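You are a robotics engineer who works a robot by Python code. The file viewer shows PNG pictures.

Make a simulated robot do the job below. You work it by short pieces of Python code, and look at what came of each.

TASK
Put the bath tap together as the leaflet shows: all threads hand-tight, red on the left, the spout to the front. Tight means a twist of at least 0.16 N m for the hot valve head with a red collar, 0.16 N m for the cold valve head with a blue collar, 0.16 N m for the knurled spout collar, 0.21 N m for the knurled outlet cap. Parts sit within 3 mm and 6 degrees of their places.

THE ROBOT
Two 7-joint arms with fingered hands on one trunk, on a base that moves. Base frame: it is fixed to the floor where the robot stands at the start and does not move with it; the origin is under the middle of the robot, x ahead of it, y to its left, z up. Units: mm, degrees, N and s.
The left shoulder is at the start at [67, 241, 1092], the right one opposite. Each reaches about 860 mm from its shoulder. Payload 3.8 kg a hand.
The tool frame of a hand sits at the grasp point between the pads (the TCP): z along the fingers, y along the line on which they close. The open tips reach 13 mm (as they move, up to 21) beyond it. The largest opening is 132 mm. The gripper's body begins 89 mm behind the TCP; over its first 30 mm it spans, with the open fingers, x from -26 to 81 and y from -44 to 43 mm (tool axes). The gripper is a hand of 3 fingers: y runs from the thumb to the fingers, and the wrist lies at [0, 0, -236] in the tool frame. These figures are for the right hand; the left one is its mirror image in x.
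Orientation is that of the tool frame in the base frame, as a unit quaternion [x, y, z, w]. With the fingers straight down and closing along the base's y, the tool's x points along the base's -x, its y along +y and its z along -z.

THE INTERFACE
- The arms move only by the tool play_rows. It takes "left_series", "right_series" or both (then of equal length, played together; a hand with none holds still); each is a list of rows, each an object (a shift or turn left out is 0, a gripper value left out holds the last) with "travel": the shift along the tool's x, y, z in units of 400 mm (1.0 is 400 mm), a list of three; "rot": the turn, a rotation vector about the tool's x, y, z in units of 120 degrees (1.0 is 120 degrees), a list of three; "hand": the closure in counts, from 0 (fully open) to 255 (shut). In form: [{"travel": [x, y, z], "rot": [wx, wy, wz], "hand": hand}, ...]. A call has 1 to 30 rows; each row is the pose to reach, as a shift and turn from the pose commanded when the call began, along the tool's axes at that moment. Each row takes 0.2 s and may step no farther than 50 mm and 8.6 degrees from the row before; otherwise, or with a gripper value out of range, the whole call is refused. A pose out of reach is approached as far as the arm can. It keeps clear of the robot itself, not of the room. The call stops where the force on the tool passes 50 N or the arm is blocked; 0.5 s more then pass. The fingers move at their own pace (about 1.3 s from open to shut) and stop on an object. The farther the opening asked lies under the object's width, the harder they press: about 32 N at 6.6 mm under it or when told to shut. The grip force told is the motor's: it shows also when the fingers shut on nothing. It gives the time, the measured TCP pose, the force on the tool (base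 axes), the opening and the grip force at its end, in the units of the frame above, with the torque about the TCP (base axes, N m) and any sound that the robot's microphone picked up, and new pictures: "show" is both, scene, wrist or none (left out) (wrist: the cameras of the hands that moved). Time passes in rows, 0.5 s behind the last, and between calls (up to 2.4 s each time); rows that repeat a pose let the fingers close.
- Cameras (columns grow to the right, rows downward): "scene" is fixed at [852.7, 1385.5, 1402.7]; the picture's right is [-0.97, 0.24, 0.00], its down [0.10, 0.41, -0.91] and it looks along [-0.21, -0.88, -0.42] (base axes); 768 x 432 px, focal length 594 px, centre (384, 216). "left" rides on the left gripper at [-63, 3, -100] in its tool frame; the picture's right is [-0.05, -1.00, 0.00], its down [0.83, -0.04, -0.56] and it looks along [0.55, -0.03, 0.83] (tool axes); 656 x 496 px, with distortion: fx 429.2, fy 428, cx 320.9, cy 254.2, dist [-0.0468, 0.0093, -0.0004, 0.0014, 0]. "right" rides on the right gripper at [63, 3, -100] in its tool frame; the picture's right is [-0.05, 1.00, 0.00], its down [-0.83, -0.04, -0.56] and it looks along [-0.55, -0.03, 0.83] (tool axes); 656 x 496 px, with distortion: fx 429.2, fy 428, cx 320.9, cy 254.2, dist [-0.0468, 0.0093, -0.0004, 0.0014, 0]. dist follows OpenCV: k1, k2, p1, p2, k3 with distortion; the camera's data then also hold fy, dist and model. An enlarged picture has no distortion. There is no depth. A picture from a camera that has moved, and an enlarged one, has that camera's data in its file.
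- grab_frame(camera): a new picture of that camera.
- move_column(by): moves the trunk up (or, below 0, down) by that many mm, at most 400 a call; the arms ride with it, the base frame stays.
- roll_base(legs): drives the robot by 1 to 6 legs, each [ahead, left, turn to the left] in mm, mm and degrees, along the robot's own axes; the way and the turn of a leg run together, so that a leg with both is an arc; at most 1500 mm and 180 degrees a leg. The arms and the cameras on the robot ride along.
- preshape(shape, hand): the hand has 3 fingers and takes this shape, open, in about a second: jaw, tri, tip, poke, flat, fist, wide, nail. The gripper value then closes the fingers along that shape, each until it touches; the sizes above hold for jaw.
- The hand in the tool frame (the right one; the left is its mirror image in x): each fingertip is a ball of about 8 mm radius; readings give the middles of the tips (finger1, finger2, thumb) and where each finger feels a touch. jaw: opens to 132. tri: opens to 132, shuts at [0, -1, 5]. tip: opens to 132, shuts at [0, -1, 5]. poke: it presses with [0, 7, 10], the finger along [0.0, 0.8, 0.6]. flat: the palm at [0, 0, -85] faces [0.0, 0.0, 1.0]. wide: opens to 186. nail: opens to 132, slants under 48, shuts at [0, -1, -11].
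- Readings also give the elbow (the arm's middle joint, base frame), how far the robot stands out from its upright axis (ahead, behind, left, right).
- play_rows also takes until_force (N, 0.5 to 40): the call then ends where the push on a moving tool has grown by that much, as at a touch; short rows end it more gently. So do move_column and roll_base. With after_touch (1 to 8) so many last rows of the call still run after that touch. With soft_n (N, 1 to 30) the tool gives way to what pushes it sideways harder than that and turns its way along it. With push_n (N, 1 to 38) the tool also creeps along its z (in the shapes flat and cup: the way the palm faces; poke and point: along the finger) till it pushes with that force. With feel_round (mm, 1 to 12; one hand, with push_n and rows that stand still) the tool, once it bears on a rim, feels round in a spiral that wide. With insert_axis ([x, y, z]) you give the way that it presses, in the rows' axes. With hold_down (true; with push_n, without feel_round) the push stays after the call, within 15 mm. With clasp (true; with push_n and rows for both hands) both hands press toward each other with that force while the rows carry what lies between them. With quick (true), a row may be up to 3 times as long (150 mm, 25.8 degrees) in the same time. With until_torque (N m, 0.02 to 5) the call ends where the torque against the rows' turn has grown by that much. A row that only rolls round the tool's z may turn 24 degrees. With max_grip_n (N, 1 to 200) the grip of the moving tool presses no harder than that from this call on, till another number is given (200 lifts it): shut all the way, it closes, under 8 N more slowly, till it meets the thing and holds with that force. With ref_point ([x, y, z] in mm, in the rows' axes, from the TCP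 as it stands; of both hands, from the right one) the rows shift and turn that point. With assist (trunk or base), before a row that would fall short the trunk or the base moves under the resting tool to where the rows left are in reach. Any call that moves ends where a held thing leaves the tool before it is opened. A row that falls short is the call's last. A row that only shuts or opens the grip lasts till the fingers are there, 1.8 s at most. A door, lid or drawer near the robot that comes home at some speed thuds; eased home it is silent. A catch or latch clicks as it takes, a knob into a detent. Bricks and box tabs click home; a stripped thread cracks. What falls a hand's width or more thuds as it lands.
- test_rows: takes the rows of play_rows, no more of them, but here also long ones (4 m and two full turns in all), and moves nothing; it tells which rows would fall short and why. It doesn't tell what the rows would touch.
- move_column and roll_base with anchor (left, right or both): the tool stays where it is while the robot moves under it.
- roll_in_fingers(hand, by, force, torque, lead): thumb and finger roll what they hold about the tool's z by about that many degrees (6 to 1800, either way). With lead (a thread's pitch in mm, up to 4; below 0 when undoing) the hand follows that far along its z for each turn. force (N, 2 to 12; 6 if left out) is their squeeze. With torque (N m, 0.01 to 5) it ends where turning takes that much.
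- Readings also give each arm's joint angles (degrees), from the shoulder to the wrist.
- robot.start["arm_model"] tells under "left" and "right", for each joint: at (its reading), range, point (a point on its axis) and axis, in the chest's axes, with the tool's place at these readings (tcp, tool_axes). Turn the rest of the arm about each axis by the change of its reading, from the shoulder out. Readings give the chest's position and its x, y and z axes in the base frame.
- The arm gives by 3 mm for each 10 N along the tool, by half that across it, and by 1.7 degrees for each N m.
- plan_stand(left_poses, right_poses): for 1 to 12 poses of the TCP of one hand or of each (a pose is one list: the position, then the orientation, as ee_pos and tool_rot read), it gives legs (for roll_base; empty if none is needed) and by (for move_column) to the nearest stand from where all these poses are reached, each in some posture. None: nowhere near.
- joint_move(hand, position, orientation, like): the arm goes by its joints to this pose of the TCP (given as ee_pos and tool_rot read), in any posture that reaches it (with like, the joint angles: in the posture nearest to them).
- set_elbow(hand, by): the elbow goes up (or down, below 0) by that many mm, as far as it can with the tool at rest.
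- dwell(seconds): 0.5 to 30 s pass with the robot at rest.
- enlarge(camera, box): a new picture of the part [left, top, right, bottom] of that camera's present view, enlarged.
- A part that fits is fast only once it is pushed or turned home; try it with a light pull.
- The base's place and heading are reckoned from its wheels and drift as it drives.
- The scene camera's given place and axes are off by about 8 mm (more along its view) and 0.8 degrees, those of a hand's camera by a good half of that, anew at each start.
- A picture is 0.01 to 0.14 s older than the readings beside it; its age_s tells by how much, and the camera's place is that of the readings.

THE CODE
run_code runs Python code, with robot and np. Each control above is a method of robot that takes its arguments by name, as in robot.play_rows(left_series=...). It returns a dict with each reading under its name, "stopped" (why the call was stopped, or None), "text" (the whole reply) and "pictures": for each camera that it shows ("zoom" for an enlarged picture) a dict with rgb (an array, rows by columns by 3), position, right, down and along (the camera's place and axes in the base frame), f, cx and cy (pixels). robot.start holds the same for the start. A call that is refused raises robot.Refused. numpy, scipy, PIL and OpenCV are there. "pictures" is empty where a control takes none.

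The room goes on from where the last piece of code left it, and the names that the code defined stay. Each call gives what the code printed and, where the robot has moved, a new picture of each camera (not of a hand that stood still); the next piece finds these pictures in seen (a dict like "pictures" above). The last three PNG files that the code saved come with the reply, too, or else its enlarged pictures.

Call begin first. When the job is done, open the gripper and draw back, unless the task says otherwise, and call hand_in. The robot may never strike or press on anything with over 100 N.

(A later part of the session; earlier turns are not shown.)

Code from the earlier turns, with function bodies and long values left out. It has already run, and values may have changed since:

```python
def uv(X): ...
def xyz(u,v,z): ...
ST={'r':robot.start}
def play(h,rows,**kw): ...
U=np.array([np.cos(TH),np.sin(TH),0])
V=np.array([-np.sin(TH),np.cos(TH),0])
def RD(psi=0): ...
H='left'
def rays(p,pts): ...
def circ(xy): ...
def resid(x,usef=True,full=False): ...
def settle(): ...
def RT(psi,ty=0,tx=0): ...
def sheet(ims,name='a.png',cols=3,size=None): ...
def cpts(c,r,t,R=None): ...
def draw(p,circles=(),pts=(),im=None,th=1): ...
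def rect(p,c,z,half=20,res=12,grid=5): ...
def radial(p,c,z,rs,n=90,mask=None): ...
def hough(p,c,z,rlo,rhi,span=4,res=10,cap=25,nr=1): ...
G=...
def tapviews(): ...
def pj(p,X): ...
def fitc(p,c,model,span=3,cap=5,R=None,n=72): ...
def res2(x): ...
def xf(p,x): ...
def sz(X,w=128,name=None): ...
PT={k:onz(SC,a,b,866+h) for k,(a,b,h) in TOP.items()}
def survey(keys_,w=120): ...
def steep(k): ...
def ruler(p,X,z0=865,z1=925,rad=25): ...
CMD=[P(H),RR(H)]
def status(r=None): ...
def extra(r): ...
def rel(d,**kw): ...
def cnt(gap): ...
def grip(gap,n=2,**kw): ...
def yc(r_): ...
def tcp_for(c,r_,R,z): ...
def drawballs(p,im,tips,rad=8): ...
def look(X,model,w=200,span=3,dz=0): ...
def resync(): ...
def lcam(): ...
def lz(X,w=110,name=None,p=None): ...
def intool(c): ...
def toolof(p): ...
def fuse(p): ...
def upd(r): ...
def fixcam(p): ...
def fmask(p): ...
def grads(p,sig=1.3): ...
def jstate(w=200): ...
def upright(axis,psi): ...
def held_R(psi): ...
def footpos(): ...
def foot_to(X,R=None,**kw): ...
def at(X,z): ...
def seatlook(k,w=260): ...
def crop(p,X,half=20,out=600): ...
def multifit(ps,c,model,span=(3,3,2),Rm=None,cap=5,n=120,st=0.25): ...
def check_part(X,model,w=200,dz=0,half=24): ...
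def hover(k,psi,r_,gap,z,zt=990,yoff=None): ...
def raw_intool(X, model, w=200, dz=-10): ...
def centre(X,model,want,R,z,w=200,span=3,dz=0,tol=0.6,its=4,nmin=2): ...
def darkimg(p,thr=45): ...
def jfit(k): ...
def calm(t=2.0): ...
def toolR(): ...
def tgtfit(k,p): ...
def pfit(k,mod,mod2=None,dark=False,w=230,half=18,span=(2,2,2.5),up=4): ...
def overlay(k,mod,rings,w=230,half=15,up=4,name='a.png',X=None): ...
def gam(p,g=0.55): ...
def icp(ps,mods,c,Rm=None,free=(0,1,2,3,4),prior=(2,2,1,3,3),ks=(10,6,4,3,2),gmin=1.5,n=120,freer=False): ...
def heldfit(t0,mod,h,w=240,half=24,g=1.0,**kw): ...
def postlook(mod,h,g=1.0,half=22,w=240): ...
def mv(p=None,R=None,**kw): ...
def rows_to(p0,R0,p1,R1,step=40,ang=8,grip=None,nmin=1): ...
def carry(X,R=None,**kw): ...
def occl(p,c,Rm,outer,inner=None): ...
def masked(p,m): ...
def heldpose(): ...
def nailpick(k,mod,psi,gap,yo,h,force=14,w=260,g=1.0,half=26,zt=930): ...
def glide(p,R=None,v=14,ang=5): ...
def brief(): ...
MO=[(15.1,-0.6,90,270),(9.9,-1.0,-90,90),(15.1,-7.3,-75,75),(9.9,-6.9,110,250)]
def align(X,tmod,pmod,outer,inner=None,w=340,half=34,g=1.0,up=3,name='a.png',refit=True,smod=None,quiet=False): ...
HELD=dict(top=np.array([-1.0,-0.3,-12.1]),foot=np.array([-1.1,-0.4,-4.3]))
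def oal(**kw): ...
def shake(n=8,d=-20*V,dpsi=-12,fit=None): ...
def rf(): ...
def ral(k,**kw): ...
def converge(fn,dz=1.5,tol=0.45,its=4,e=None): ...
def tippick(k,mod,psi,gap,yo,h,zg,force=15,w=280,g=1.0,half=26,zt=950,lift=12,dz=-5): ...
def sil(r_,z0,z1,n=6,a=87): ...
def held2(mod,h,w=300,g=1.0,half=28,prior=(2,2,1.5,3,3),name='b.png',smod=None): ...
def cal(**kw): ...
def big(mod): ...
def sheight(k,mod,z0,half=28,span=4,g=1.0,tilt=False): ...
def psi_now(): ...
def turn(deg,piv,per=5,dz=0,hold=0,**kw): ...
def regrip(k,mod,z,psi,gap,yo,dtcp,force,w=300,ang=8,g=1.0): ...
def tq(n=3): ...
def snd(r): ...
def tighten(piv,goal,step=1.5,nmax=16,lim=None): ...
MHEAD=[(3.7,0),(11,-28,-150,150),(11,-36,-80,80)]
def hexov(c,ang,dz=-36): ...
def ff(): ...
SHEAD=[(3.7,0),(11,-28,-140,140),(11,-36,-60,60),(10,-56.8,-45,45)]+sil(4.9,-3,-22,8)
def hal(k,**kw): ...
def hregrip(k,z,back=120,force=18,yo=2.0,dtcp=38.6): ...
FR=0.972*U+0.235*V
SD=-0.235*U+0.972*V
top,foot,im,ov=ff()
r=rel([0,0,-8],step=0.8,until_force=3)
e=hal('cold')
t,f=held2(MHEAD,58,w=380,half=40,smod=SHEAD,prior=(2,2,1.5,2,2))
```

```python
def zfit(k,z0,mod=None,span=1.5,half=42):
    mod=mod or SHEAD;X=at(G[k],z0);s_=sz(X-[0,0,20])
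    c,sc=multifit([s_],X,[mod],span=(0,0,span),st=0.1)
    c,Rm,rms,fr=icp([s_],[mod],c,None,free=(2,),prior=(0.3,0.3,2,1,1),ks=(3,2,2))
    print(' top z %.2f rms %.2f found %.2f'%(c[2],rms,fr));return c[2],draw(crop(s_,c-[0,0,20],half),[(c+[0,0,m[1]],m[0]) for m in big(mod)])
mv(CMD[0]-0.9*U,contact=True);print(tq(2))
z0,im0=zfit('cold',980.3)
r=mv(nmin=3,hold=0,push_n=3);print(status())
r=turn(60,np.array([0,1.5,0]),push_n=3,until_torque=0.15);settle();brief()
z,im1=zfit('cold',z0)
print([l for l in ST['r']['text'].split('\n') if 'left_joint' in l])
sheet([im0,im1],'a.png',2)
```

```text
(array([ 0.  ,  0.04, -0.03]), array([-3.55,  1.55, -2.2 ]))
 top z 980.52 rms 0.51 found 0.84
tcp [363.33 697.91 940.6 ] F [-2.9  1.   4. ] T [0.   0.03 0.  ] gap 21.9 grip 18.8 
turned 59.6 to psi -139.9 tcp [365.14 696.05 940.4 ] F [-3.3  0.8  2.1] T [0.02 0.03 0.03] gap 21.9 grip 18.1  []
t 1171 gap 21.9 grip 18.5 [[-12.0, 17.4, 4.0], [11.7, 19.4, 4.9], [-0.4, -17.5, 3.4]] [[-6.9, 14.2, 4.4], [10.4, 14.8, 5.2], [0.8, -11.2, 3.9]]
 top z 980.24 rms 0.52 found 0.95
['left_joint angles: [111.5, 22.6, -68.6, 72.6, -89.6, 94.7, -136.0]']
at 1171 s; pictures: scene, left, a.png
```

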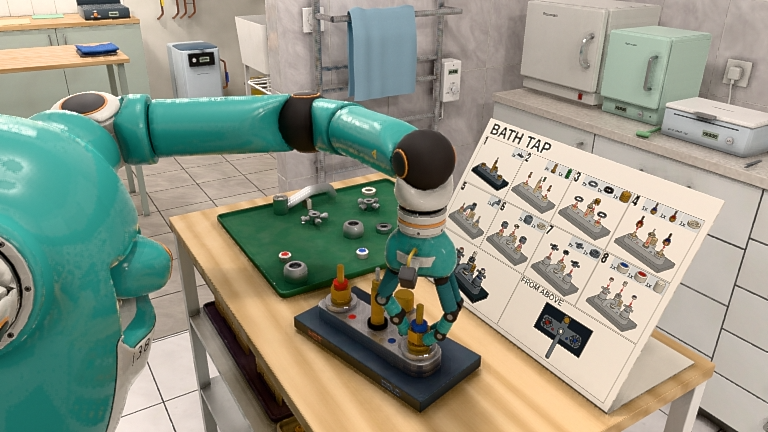

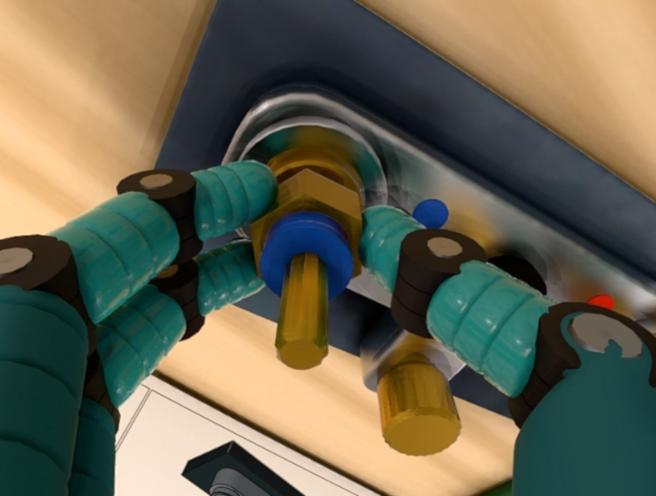

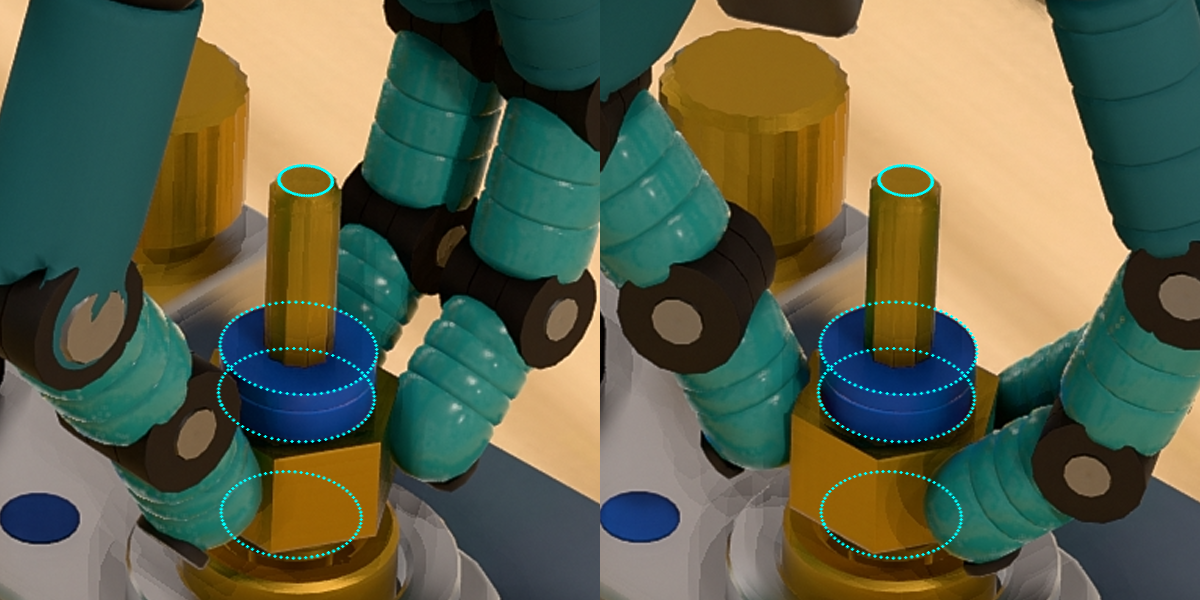

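```python
def hregrip2(k,z,back=120,force=10,yo=1.5,dtcp=38.6,gap=38):
    a=psi_now()+back
    grip(gap,2)
    R=RD(a);pv=np.array([0,yo,0])
    if abs(back)>1: turn(-back,pv,per=8)
    calm(0.5);X=at(G[k],z)
    for i in range(3):
        p=lz(X-[0,0,25],400);c,_,rms,fr=icp([p],[MHEAD],X,None,free=(0,1),prior=(2,2,1,1,1),ks=(20,14,10,6,4,2));t=intool(c)
        e=t-np.array([0,yo,-dtcp]);assert np.linalg.norm(e)<6,e
        if np.linalg.norm(e[:2])<0.6 and abs(e[2])<1.2 and (CMD[1].inv()*R).magnitude()<0.012: break
        g_=1.0 if np.linalg.norm(e[:2])>1.1 else 0.7
        mv(CMD[0]+R.apply([g_*e[0],g_*e[1],e[2]]),R)
    r=play(H,[{'hand':255}]*3,max_grip_n=force);print(' regrip at',t,'psi %.1f'%psi_now(),status())
for i in range(4):
    hregrip2('cold',z)
    r=turn(120,np.array([0,1.5,0]),push_n=3,until_torque=0.12)
    z,im=zfit('cold',z-0.6,span=1)
    if r['stopped']: break
brief();sheet([im],'a.png',1)
```

```text
turned -120.0 to psi -19.9 tcp [365.57 698.65 938.8 ] F [-0.3 -0.4  0.3] T [-0.01 -0.01  0.03] gap 38.5 grip 0.1  []
 regrip at [ -0.47   2.66 -38.64] psi -19.7 tcp [361.74 699.48 941.2 ] F [-0.5  0.7  0.5] T [ 0.06  0.02 -0.06] gap 21.2 grip 6.4 
turned 120.7 to psi -140.4 tcp [365.28 698.43 939.7 ] F [3.3 2.5 2.8] T [-0.03 -0.02  0.07] gap 20.8 grip 10.1  []
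 top z 979.66 rms 0.49 found 0.95
turned -120.0 to psi -20.4 tcp [360.66 699.73 937.1 ] F [-0.1 -0.1  0.4] T [-0.03 -0.03  0.  ] gap 37.4 grip 0.1  []
 regrip at [  0.74   1.88 -38.18] psi -20.2 tcp [362.59 700.15 940.2 ] F [-1.   1.  -0.8] T [-0.03 -0.02  0.01] gap 20.7 grip 8.7 
turned 120.2 to psi -140.4 tcp [365.07 697.44 939.2 ] F [4.2 4.2 3.6] T [-0.01  0.    0.05] gap 22.2 grip 9.4  []
 top z 979.09 rms 0.47 found 0.94
turned -120.0 to psi -20.4 tcp [362.91 698.89 937.3 ] F [0.8 0.  0.2] T [-0.03  0.02 -0.04] gap 39.7 grip 0.1  []
 regrip at [  0.94   1.84 -39.04] psi -20.3 tcp [362.34 699.71 939.3 ] F [-0.5 -0.3 -0.1] T [-0.03  0.   -0.02] gap 22.2 grip 7.0 
turned 120.4 to psi -140.7 tcp [365.1  697.54 938.  ] F [4.9 2.1 2.1] T [0.05 0.01 0.  ] gap 22.1 grip 10.1  []
 top z 978.52 rms 0.49 found 0.95
turned -120.0 to psi -20.7 tcp [362.41 698.63 938.3 ] F [-0.5 -0.3  0.5] T [ 0.   -0.01  0.01] gap 38.7 grip 0.0  []
 regrip at [  0.29   1.83 -38.7 ] psi -20.5 tcp [361.51 700.71 939.7 ] F [-0.5  0.4 -0.7] T [ 0.01 -0.04 -0.01] gap 20.4 grip 6.9 
turned 120.4 to psi -140.9 tcp [364.88 697.82 938.8 ] F [5.6 1.6 2.5] T [-0.02 -0.03  0.02] gap 20.2 grip 9.7  []
 top z 977.92 rms 0.47 found 0.92
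t 1228 gap 20.2 grip 9.7 [[-11.5, 16.1, 5.2], [12.6, 19.1, 5.4], [-0.7, -17.2, 3.3]] [[-6.6, 11.1, 5.7], [9.9, 13.9, 5.4], [1.9, -12.2, 3.8]]
at 1228 s; pictures: scene, a.png
```

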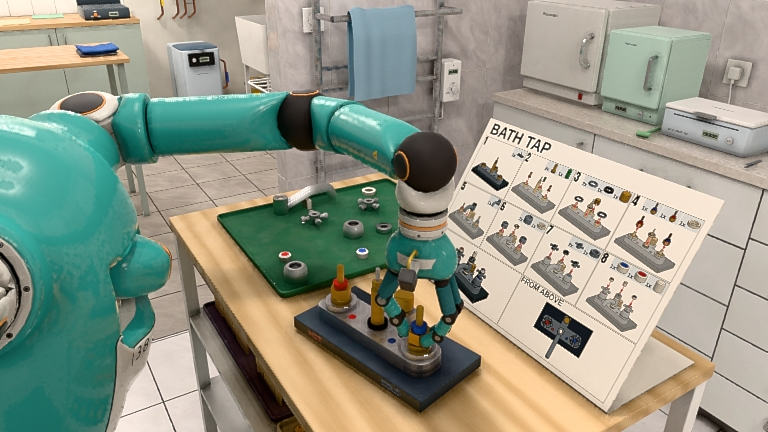

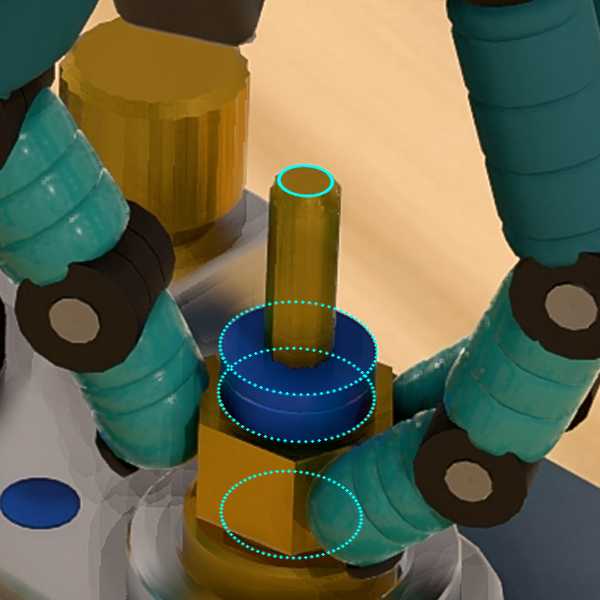

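```python
for i in range(6):
    hregrip2('cold',z)
    r=turn(120,np.array([0,1.5,0]),push_n=3,until_torque=0.12)
    if r['stopped'] or r['left_wrist_torque'][2]>0.12: break
    z,im=zfit('cold',z-0.6,span=1)
brief();print(tq(3),psi_now(),z)
X=G['cold']+[0,0,15]
sheet([crop(sz(X),X,40),crop(lz(X,400),X,40)],'a.png',2)
```

```text
turned -120.0 to psi -20.9 tcp [363.41 700.09 936.9 ] F [ 0.5  0.5 -0.5] T [-0.01 -0.03  0.01] gap 36.7 grip 0.0  []
 regrip at [ -1.72   1.06 -38.27] psi -20.8 tcp [359.68 699.63 940.4 ] F [-1.3  0.6 -0.6] T [-0.01  0.    0.03] gap 19.8 grip 6.8 
turned 120.2 to psi -141.0 tcp [366.2  698.97 939.  ] F [5.5 7.3 1.8] T [ 0.04 -0.08  0.03] gap 20.0 grip 9.8  []
 top z 977.36 rms 0.51 found 0.92
turned -120.0 to psi -21.0 tcp [360.47 699.16 936.7 ] F [ 0.5 -0.3 -0.2] T [-0.01 -0.01 -0.02] gap 37.8 grip 0.1  []
 regrip at [ -0.36   1.67 -39.3 ] psi -21.0 tcp [363.03 700.53 937.4 ] F [-0.6  0.3  0. ] T [ 0.03 -0.01 -0.01] gap 19.9 grip 7.3 
turned 120.2 to psi -141.2 tcp [364.59 698.55 936.5 ] F [6.  1.2 3.6] T [ 0.   -0.05  0.  ] gap 20.7 grip 9.9  []
 top z 976.70 rms 0.50 found 0.95
turned -120.0 to psi -21.2 tcp [361.35 700.87 935.2 ] F [0.3 0.5 0.7] T [ 0.01 -0.02  0.01] gap 37.5 grip 0.1  []
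 regrip at [  0.31   1.26 -38.42] psi -21.4 tcp [361.48 699.35 938.1 ] F [-0.9 -0.2 -0.3] T [ 0.03  0.01 -0.02] gap 21.8 grip 7.4 
turned 120.3 to psi -141.7 tcp [364.59 698.23 936.9 ] F [1.4 2.3 1.9] T [0.02 0.02 0.02] gap 20.0 grip 9.8  []
 top z 976.10 rms 0.47 found 0.96
turned -120.0 to psi -21.7 tcp [364.14 699.43 933.7 ] F [-0.4 -0.6 -0.6] T [ 0.02 -0.03  0.01] gap 38.1 grip 0.1  []
 regrip at [ -0.25   1.43 -37.96] psi -21.4 tcp [361.42 700.11 938.5 ] F [-0.5 -0.1  0.3] T [-0.02 -0.01  0.03] gap 20.5 grip 7.0 
turned 120.1 to psi -141.6 tcp [365.15 699.31 937.8 ] F [4.9 3.3 4.7] T [-0.02  0.    0.03] gap 20.7 grip 9.9  []
 top z 975.55 rms 0.48 found 0.94
turned -120.0 to psi -21.6 tcp [361.67 699.92 935.6 ] F [ 0.4 -0.7 -1.4] T [ 0.06 -0.03  0.04] gap 37.7 grip 0.0  []
 regrip at [ -1.26   1.34 -38.6 ] psi -21.6 tcp [362.18 700.18 936.3 ] F [-0.5  0.2 -0.2] T [0.   0.   0.02] gap 19.7 grip 7.2 
turned 58.8 to psi -80.4 tcp [362.68 700.75 936.5 ] F [-0.4  3.2  1. ] T [ 0.03 -0.05  0.08] gap 19.7 grip 10.0 STOP: stopped in row 13 (left hand): the torque grew by the amount asked; the commanded pose is now the measured one []
t 1295 gap 19.7 grip 10.0 [[-11.4, 13.9, 3.8], [11.5, 18.3, 5.2], [-0.4, -18.8, 4.6]] [[-8.5, 9.8, 4.9], [9.9, 13.1, 5.8], [2.0, -13.7, 4.3]]
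(array([ 0.03, -0.04,  0.06]), array([0.87, 2.33, 1.4 ])) -80.40516236063542 975.5504661459028
at 1296 s; pictures: scene, left, a.png
```

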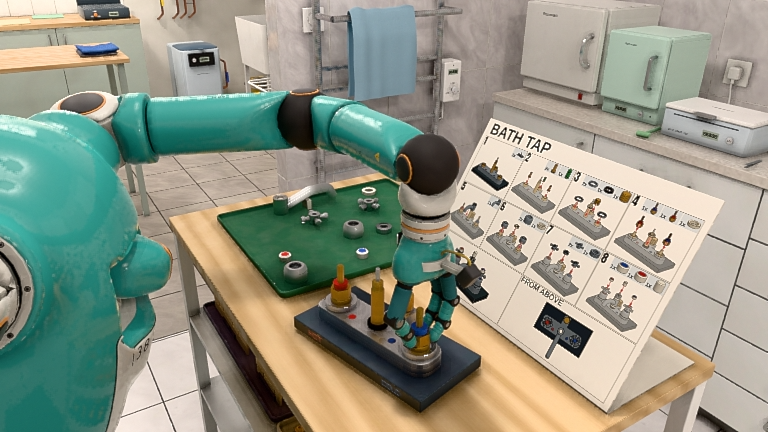

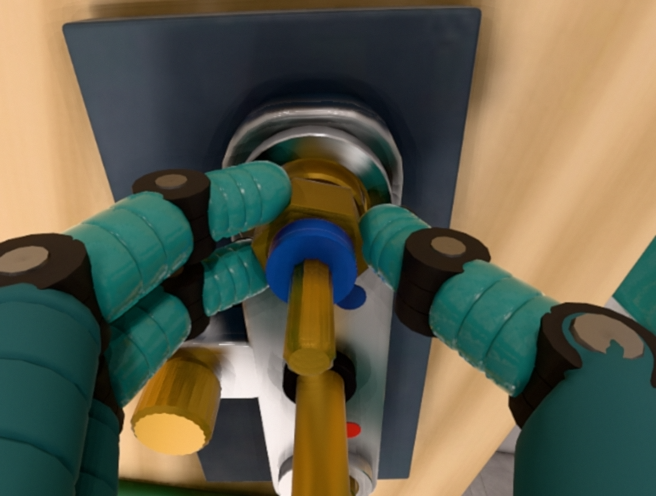

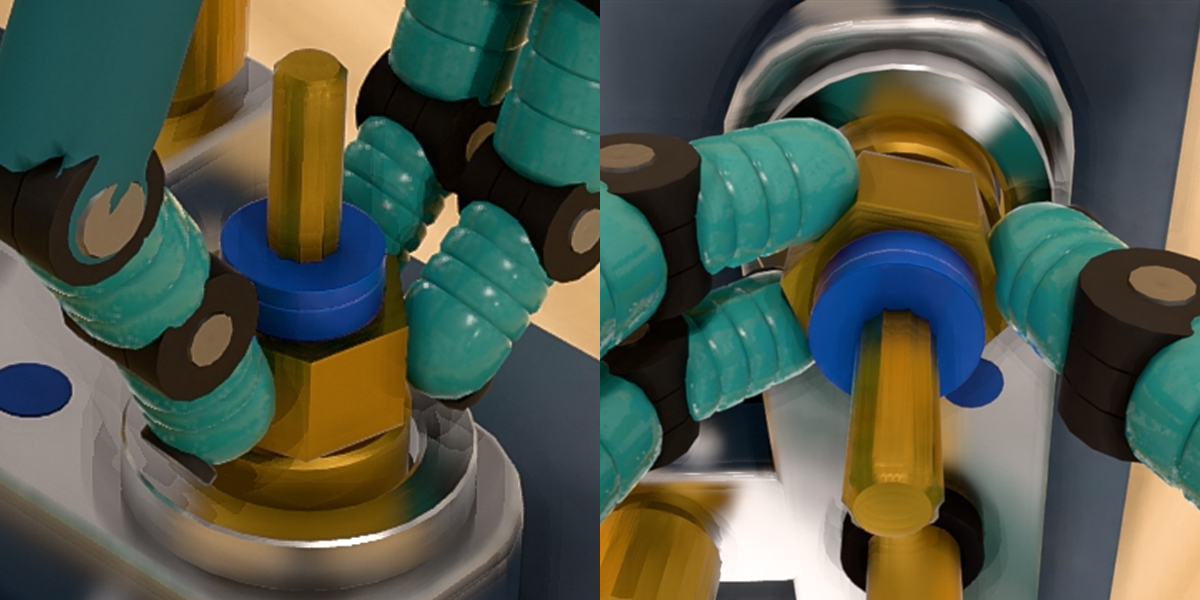

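```python
im0=crop(sz(X),X,40)
r=play(H,[{'hand':255}]*3,max_grip_n=22);print(status());brief()
T=tighten(np.array([0,1.0,0]),0.24,step=2,nmax=22);brief()
print(tq(4))
sheet([im0,crop(sz(X),X,40),crop(lz(X,400),X,40)],'a.png',3)
```

```text
tcp [363.09 701.04 936.2 ] F [1.6 4.1 1.1] T [0.02 0.02 0.15] gap 19.1 grip 22.0 
t 1297 gap 19.1 grip 22.0 [[-11.9, 14.0, 5.1], [11.5, 18.3, 5.2], [0.4, -18.4, 4.4]] [[-7.4, 10.2, 5.2], [10.3, 12.9, 5.6], [2.2, -11.9, 3.8]]
cmd -82.5 read -82.2  Tz 0.22 then 0.230 F [3.35 2.15 0.8 ] grip 22 [] 
cmd -84.5 read -84.1  Tz 0.22 then 0.200 F [0.8  2.95 1.05] grip 21 [] 
cmd -86.5 read -86.1  Tz 0.24 then 0.255 F [3.2 1.8 1.4] grip 22 [] 
t 1301 gap 19.1 grip 22.1 [[-11.9, 14.0, 5.1], [11.5, 18.3, 5.2], [0.4, -18.4, 4.4]] [[-7.5, 8.8, 4.4], [10.4, 14.1, 4.9], [1.4, -13.2, 4.7]]
(array([-0.03,  0.01,  0.24]), array([2.38, 2.12, 0.68]))
at 1303 s; pictures: scene, left, a.png
```

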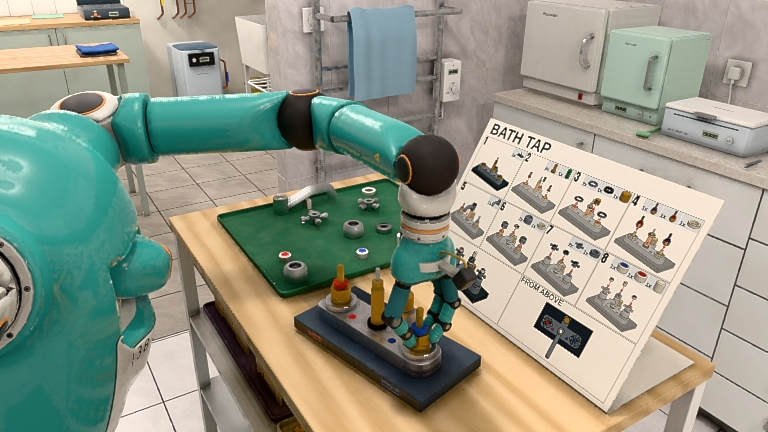

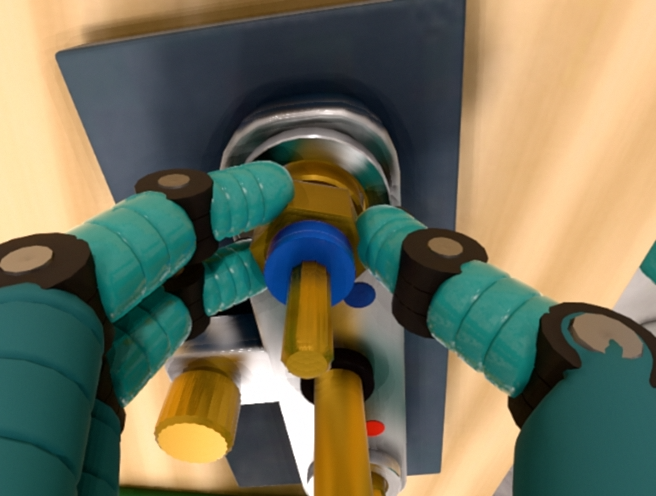

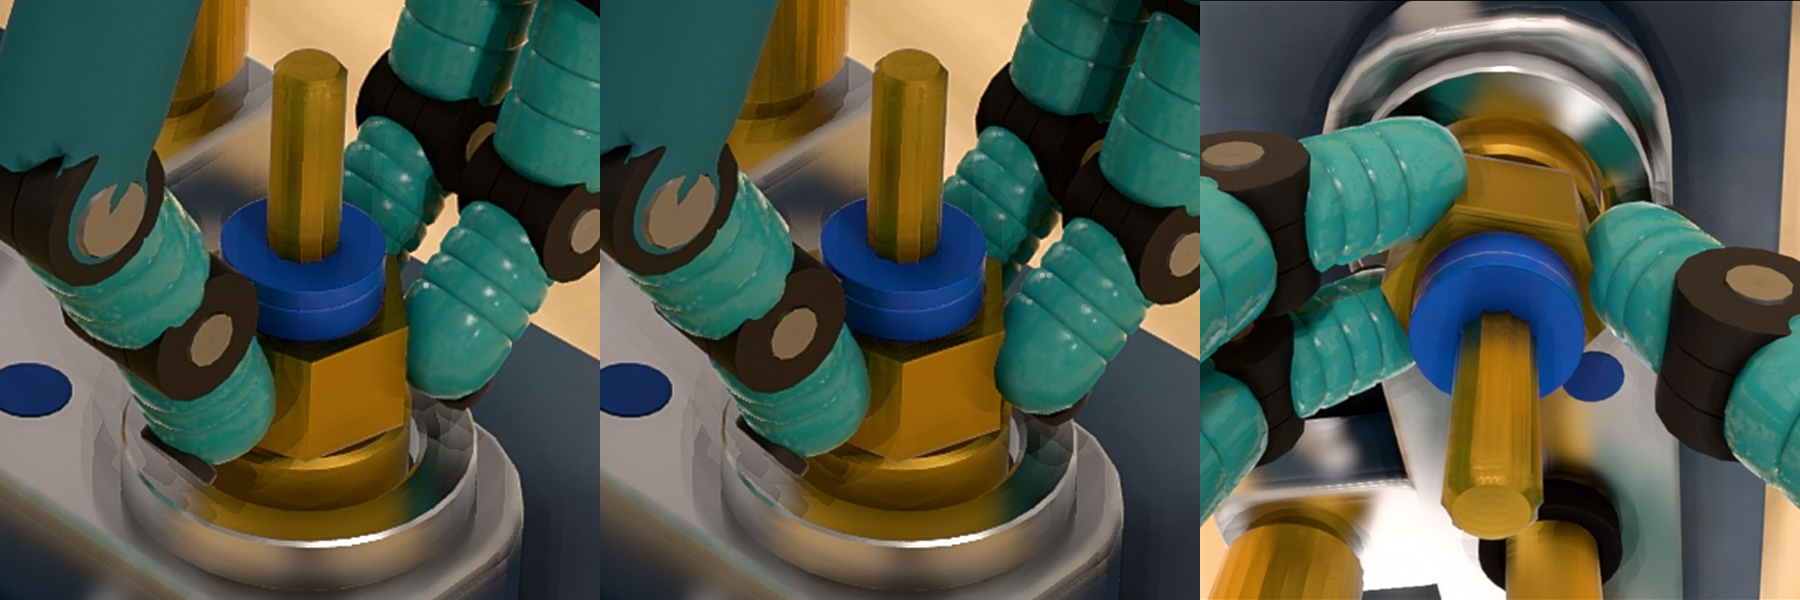

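```python
grip(39,3);print(status());calm(0.5)
z,im=zfit('cold',975.2,span=1);G['coldhead']=at(G['cold'],z)
mv(at(G['cold'],960)-CMD[1].apply([0,0.5,0]),step=5,until_force=4);print(status())
glide(at(CMD[0],998),v=14)
glide(at(G['cold']+58*FR,998),v=20)
glide(CMD[0],RD(13.6),ang=8)
glide(at(G['hot']+58*FR-40*SD,998),v=25)
glide(xyz(330,420,985),RD(10),v=25)
upd(robot.preshape(shape='nail',hand=H));grip(37,2)
r=robot.move_column(by=-50);upd(r);resync();print(status(),r['stopped'])
glide(at(PT['w2'],930)-RD(0).apply([0,2.5,0]),RD(0),v=25);calm(1.5)
print(MO)
p=lz(PT['w2'],260);sheet([im,crop(p,PT['w2'],30),crop(sz(PT['w2']),PT['w2'],30),crop(sz(PT['w1']),PT['w1'],30)],'a.png',2)
```

```text
tcp [363.47 699.97 935.8 ] F [0.2 0.1 0.2] T [ 0.03  0.01 -0.02] gap 39.3 grip 0.1 
 top z 975.23 rms 0.45 found 0.90
tcp [361.8  699.99 960.1 ] F [-0.8  0.  -0.3] T [-0.02  0.01  0.01] gap 39.3 grip 0.1 
tcp [331.15 420.85 935.4 ] F [ 0.4  0.5 -0.7] T [0.02 0.   0.  ] gap 37.3 grip 0.0  None
[(15.1, -0.6, 90, 270), (9.9, -1.0, -90, 90), (15.1, -7.3, -75, 75), (9.9, -6.9, 110, 250)]
at 1331 s; pictures: scene, right, left, a.png
```

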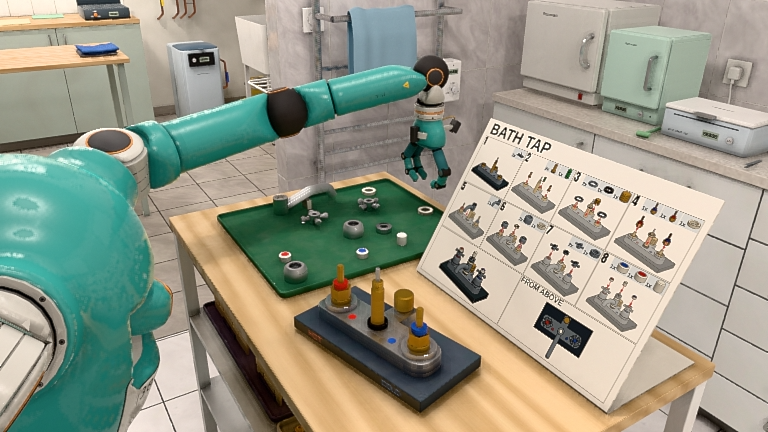

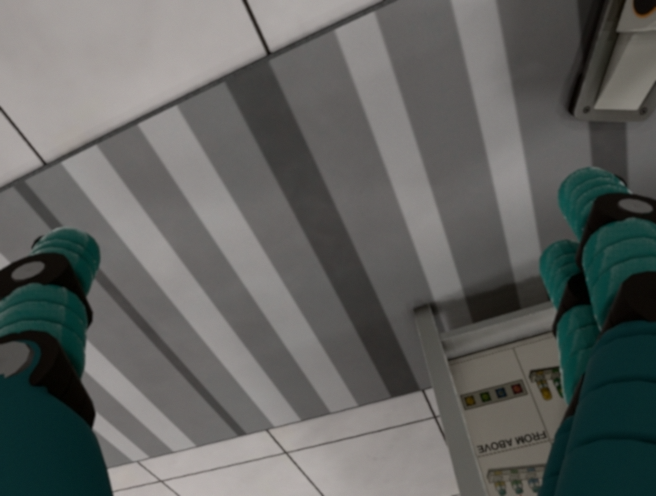

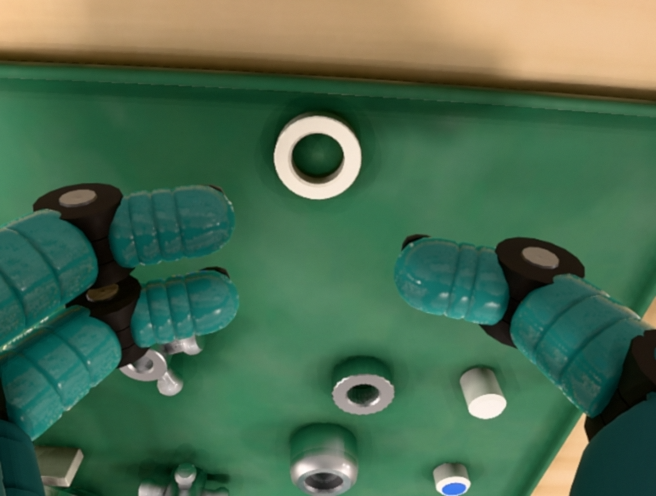

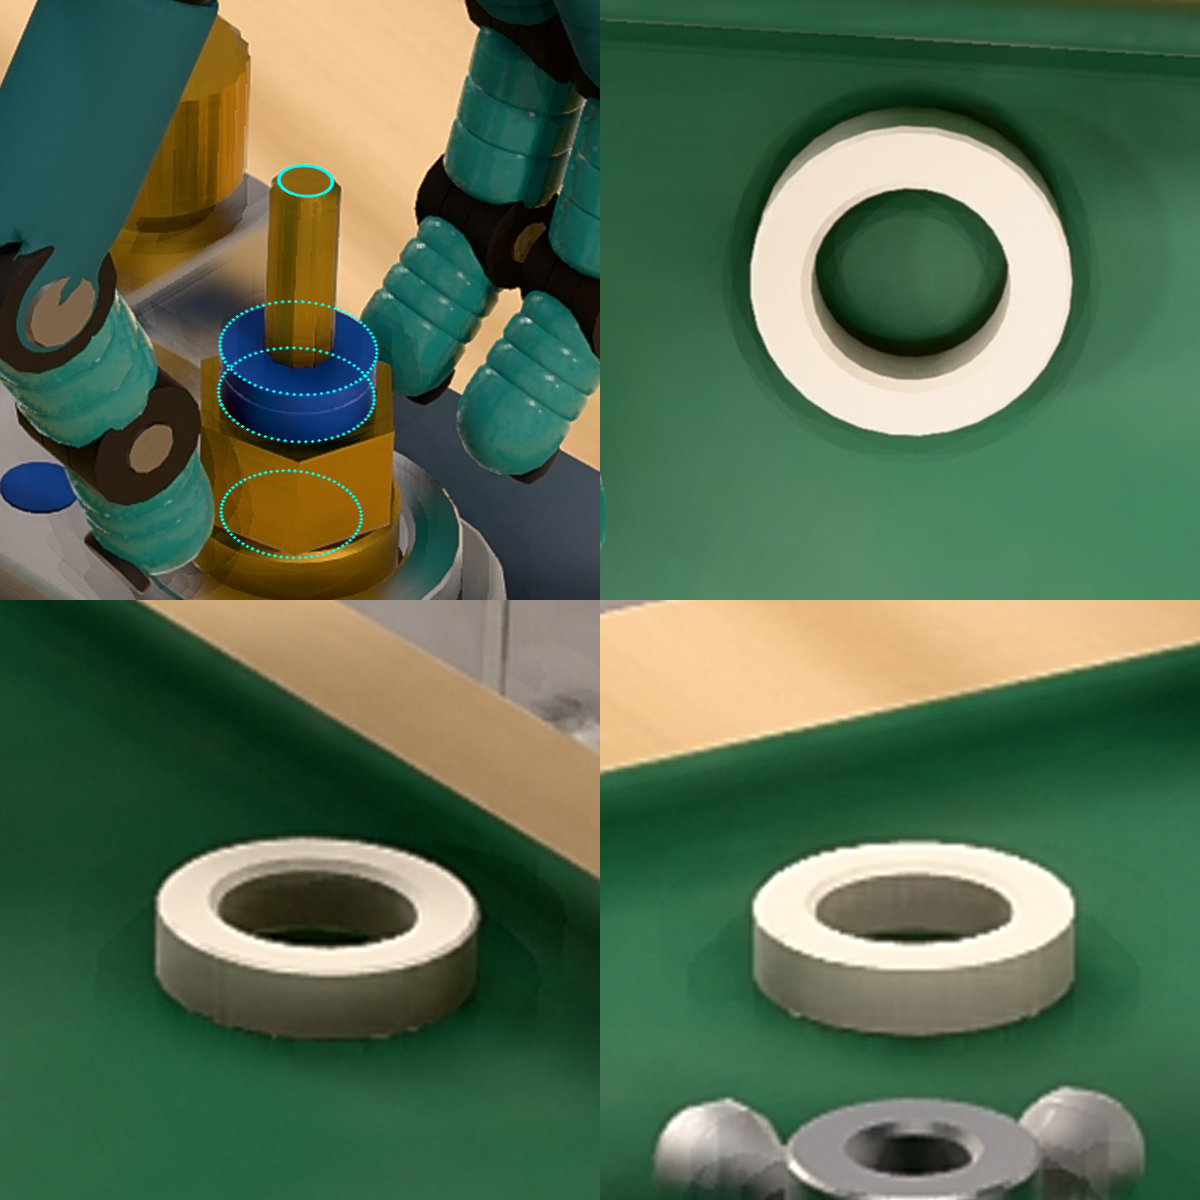

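```python
MW=[(15.8,-0.3),(9.9,-1.0,-90,90),(10.9,0,110,250),(9.9,-6.8,110,250),(15.9,-7.6,-60,60)]
c,sc,p=look(PT['w2'],MW,260,3);print(uv(c),sc);PT['w2']=c
R=RD(0)
glide(at(c,885)-R.apply([0,2.5,0]),R,v=14);calm(1.0)
c,p=centre(c,MW,(0,2.5),R,880,w=260,its=3);PT['w2']=c
brief()
sheet([draw(crop(lz(c,400),c,40),[(c+[0,0,m[1]],m[0]) for m in MW]),crop(sz(c),c,40)],'a.png',2)
```

```text
[ 44.87 271.72 873.5 ] 0.8162413370539963
 seen [ 45.35 271.65 873.5 ] score 0.80 in tool [ 1.08  2.62 11.94]
 seen [ 44.94 271.35 873.5 ] score 0.80 in tool [-0.86  3.08  6.42]
 seen [ 44.74 270.84 873.5 ] score 0.81 in tool [-0.66  3.59  6.47]
t 1335 gap 37.3 grip 0.1 [[-11.7, 26.1, -11.0], [12.0, 26.8, -11.0], [-0.4, -26.7, -12.1]] None
at 1335 s; pictures: scene, left, a.png
```

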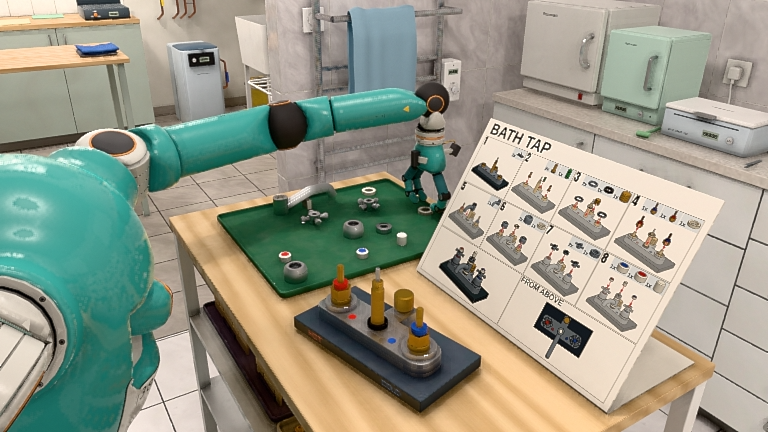

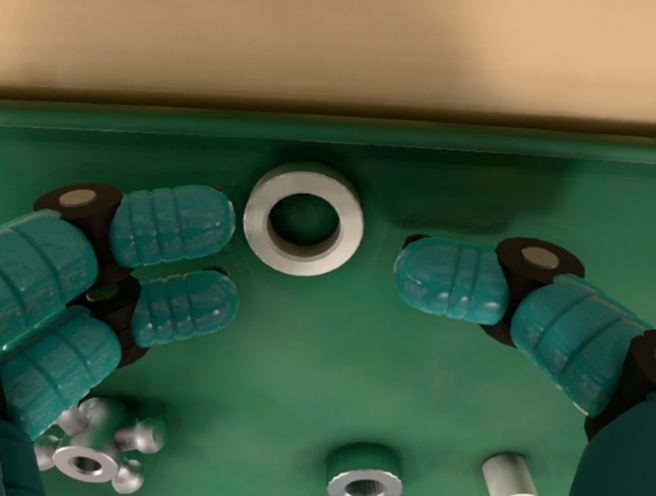

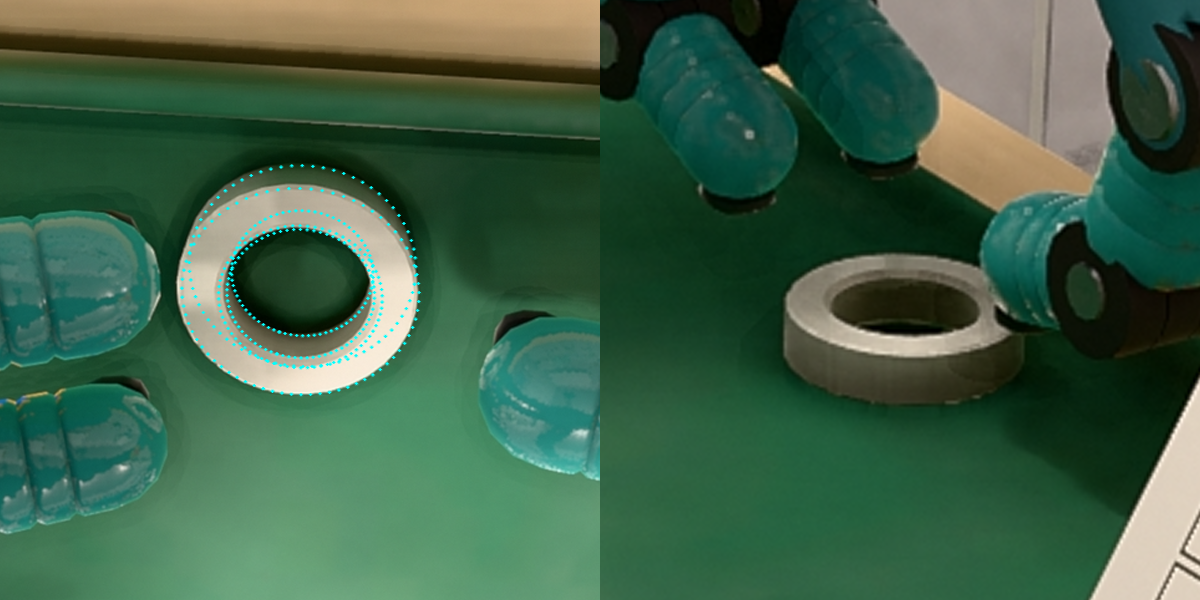

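```python
k='w2';yo=1.5
c,p=centre(PT[k],MW,(0,yo),R,874,w=260,its=4);PT[k]=c
r=rel([0,0,-15],step=1.5,until_force=2);print(status())
assert CMD[0][2]<864.5,'early touch'
r=mv(nmin=3,hold=0,push_n=3);print(status(),extra(r)[1:3])
r=mv(nmin=3,hold=0,grip=255,push_n=3,max_grip_n=14);print(status(),extra(r)[1:3])
r=rel([0,0,9],step=3);print(status(),extra(r)[:2])
top,foot,im,ov=heldfit(np.array([0,yo-1,-3.2-7.8]),MW,7.8,w=260,half=26)
HELD.update(top=top,foot=foot);tp,Rm=heldpose()
sheet([im,draw(crop(sz(tp),tp,30),ov)],'a.png',2)
```

```text
seen [ 44.74 270.83 873.5 ] score 0.80 in tool [-0.67  3.6   6.47]
 seen [ 44.94 272.22 873.5 ] score 0.77 in tool [ 0.12 -0.18  0.16]
 seen [ 45.65 271.89 873.5 ] score 0.75 in tool [0.85 1.15 0.35]
 seen [ 45.55 271.94 873.5 ] score 0.75 in tool [0.58 1.29 0.31]
tcp [ 44.86 272.64 862.2 ] F [0.1 0.7 0.2] T [ 0.01 -0.05 -0.01] gap 37.2 grip 0.0 STOP: stopped in row 10 (left hand): the force on the tool changed by as much as was asked; the commanded pose now lies on the row's line, as far along as the tool got
tcp [ 44.92 272.51 861.8 ] F [ 0.2 -0.1  3.8] T [-0.05  0.01  0.01] gap 36.6 grip 0.0  ['left_fingertips: [[-11.7, 26.1, -11.0], [11.8, 26.3, -10.1], [-0.4, -26.7, -12.1]]', 'left_touch: [[-11.6, 20.8, -3.2], [12.7, 21.8, -3.5], [0.3, -26.8, -2.7]]']
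tcp [ 45.17 272.95 861.9 ] F [ 0.5 -0.8  1.3] T [ 0.01 -0.03 -0.01] gap 25.3 grip 14.1  ['left_fingertips: [[-11.8, 19.8, -10.2], [12.3, 18.5, -11.4], [0.1, -22.1, -13.2]]', 'left_touch: [[-7.9, 14.1, -8.9], [7.3, 14.1, -8.3], [-2.6, -15.5, -11.8]]']
tcp [ 46.25 273.34 869.7 ] F [0.3 0.5 0.4] T [-0.01 -0.02  0.  ] gap 23.2 grip 13.9  ['left_fingertips: [[-11.8, 19.8, -11.2], [12.3, 18.5, -11.4], [0.4, -22.0, -12.1]]', 'left_touch: [[-7.5, 14.2, -7.2], [7.4, 12.7, -7.3], [-1.4, -16.3, -10.2]]']
held top [ -0.89   0.3  -11.95] foot [-0.99  0.26 -4.15] lean 0.8 rms 0.48 found 0.87
at 1343 s; pictures: scene, left, a.png
```

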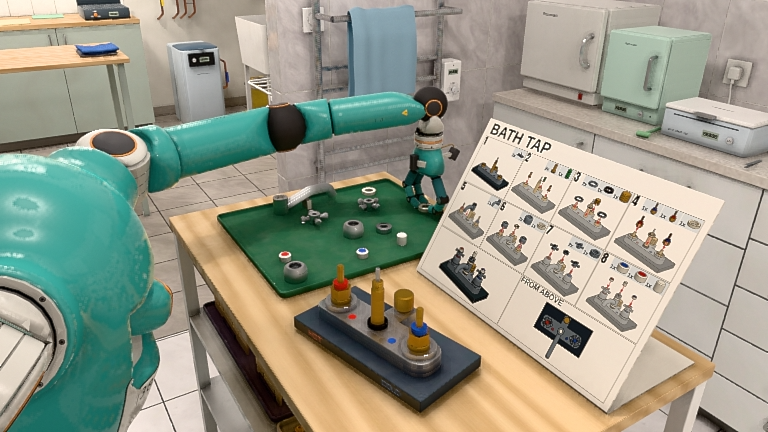

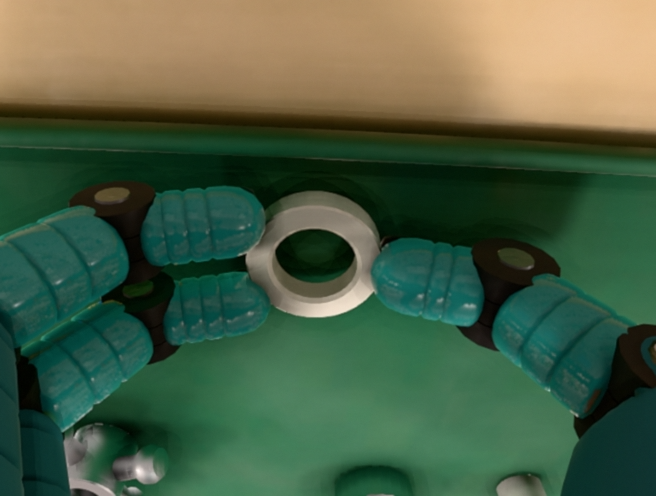

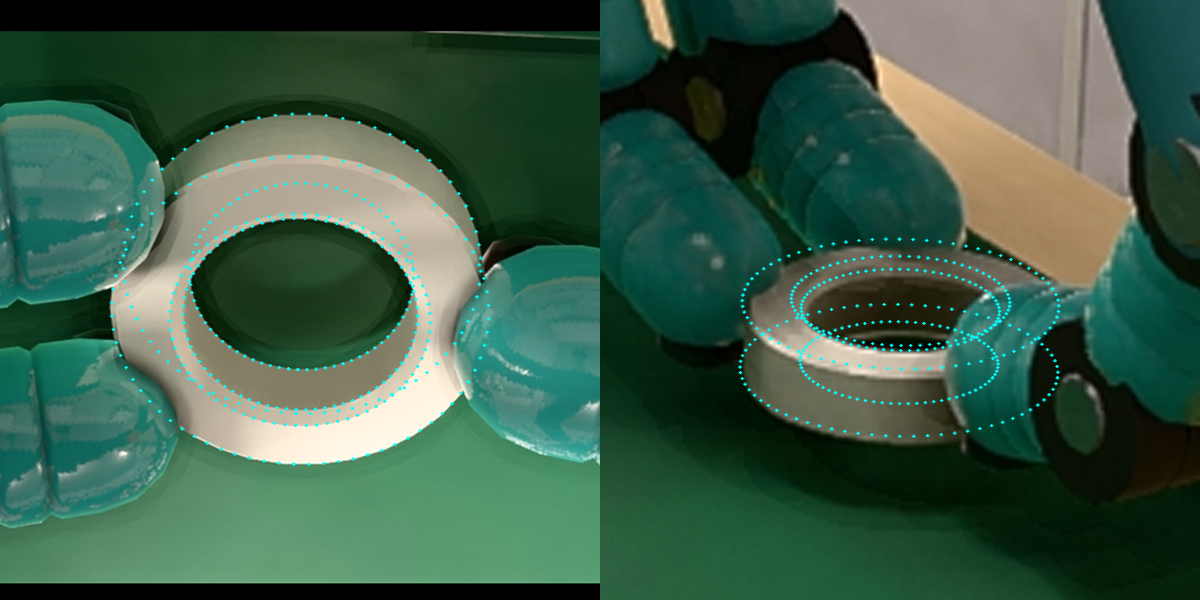

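```python
def fw():
    top,foot,im,ov=heldfit(HELD['top'],MW,7.8,w=260,half=26);return top,foot,im,ov
glide(CMD[0]+15*U,v=8)
shake(8,d=22*U,dpsi=-12,fit=fw)
top,foot,im,ov=fw();HELD.update(top=top,foot=foot);sheet([im],'a.png',1)
```

```text
t 1345 gap 23.2 grip 14.3 [[-11.8, 19.8, -11.2], [12.3, 18.5, -11.4], [0.4, -22.0, -12.1]] [[-7.3, 14.0, -6.4], [7.6, 12.1, -7.2], [-0.3, -15.8, -9.9]]
t 1346 gap 22.8 grip 9.3 [[-11.8, 19.8, -11.2], [12.3, 18.5, -11.4], [0.4, -22.0, -12.1]] [[-7.6, 14.3, -7.5], [6.8, 13.2, -5.7], [-0.8, -15.7, -10.0]]
held top [ -1.14  -0.12 -11.4 ] foot [-1.    0.18 -3.6 ] lean 2.4 rms 0.45 found 0.88
t 1347 gap 22.8 grip 9.7 [[-11.8, 19.8, -11.2], [12.3, 18.5, -11.4], [0.4, -22.0, -12.1]] [[-8.1, 13.8, -6.9], [7.6, 13.7, -5.8], [-0.7, -15.7, -9.5]]
t 1348 gap 22.8 grip 9.3 [[-11.8, 19.8, -11.2], [12.3, 18.5, -11.4], [0.4, -22.0, -12.1]] [[-8.0, 14.0, -7.1], [6.7, 12.7, -6.6], [-1.7, -16.2, -9.0]]
held top [ -1.18  -0.14 -11.39] foot [-1.02  0.17 -3.6 ] lean 2.6 rms 0.46 found 0.88
t 1349 gap 22.8 grip 9.5 [[-11.8, 19.8, -11.2], [12.3, 18.5, -11.4], [0.4, -22.0, -12.1]] [[-9.1, 14.4, -6.9], [6.7, 12.1, -6.4], [-0.7, -15.6, -10.1]]
t 1350 gap 22.8 grip 9.4 [[-11.8, 19.8, -11.2], [12.3, 18.5, -11.4], [0.4, -22.0, -12.1]] [[-7.7, 12.7, -7.4], [6.5, 13.1, -6.2], [-1.1, -16.2, -10.1]]
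held top [ -1.2   -0.16 -11.36] foot [-1.03  0.16 -3.57] lean 2.7 rms 0.43 found 0.87
t 1352 gap 22.8 grip 9.9 [[-11.8, 19.8, -11.2], [12.3, 18.5, -11.4], [0.4, -22.0, -12.1]] [[-7.9, 15.1, -7.5], [7.2, 12.0, -4.9], [-0.9, -15.7, -10.0]]
t 1353 gap 23.7 grip 10.0 [[-11.8, 19.8, -11.2], [12.3, 18.5, -11.4], [0.4, -22.0, -12.1]] [[-6.6, 13.7, -7.5], [8.7, 12.8, -7.7], [-0.2, -16.2, -9.8]]
held top [ -1.07   0.12 -11.74] foot [-1.2   0.38 -3.95] lean 2.2 rms 0.46 found 0.87
held top [ -1.07   0.1  -11.75] foot [-1.21  0.37 -3.96] lean 2.2 rms 0.47 found 0.87
at 1353 s; pictures: scene, left, a.png
```

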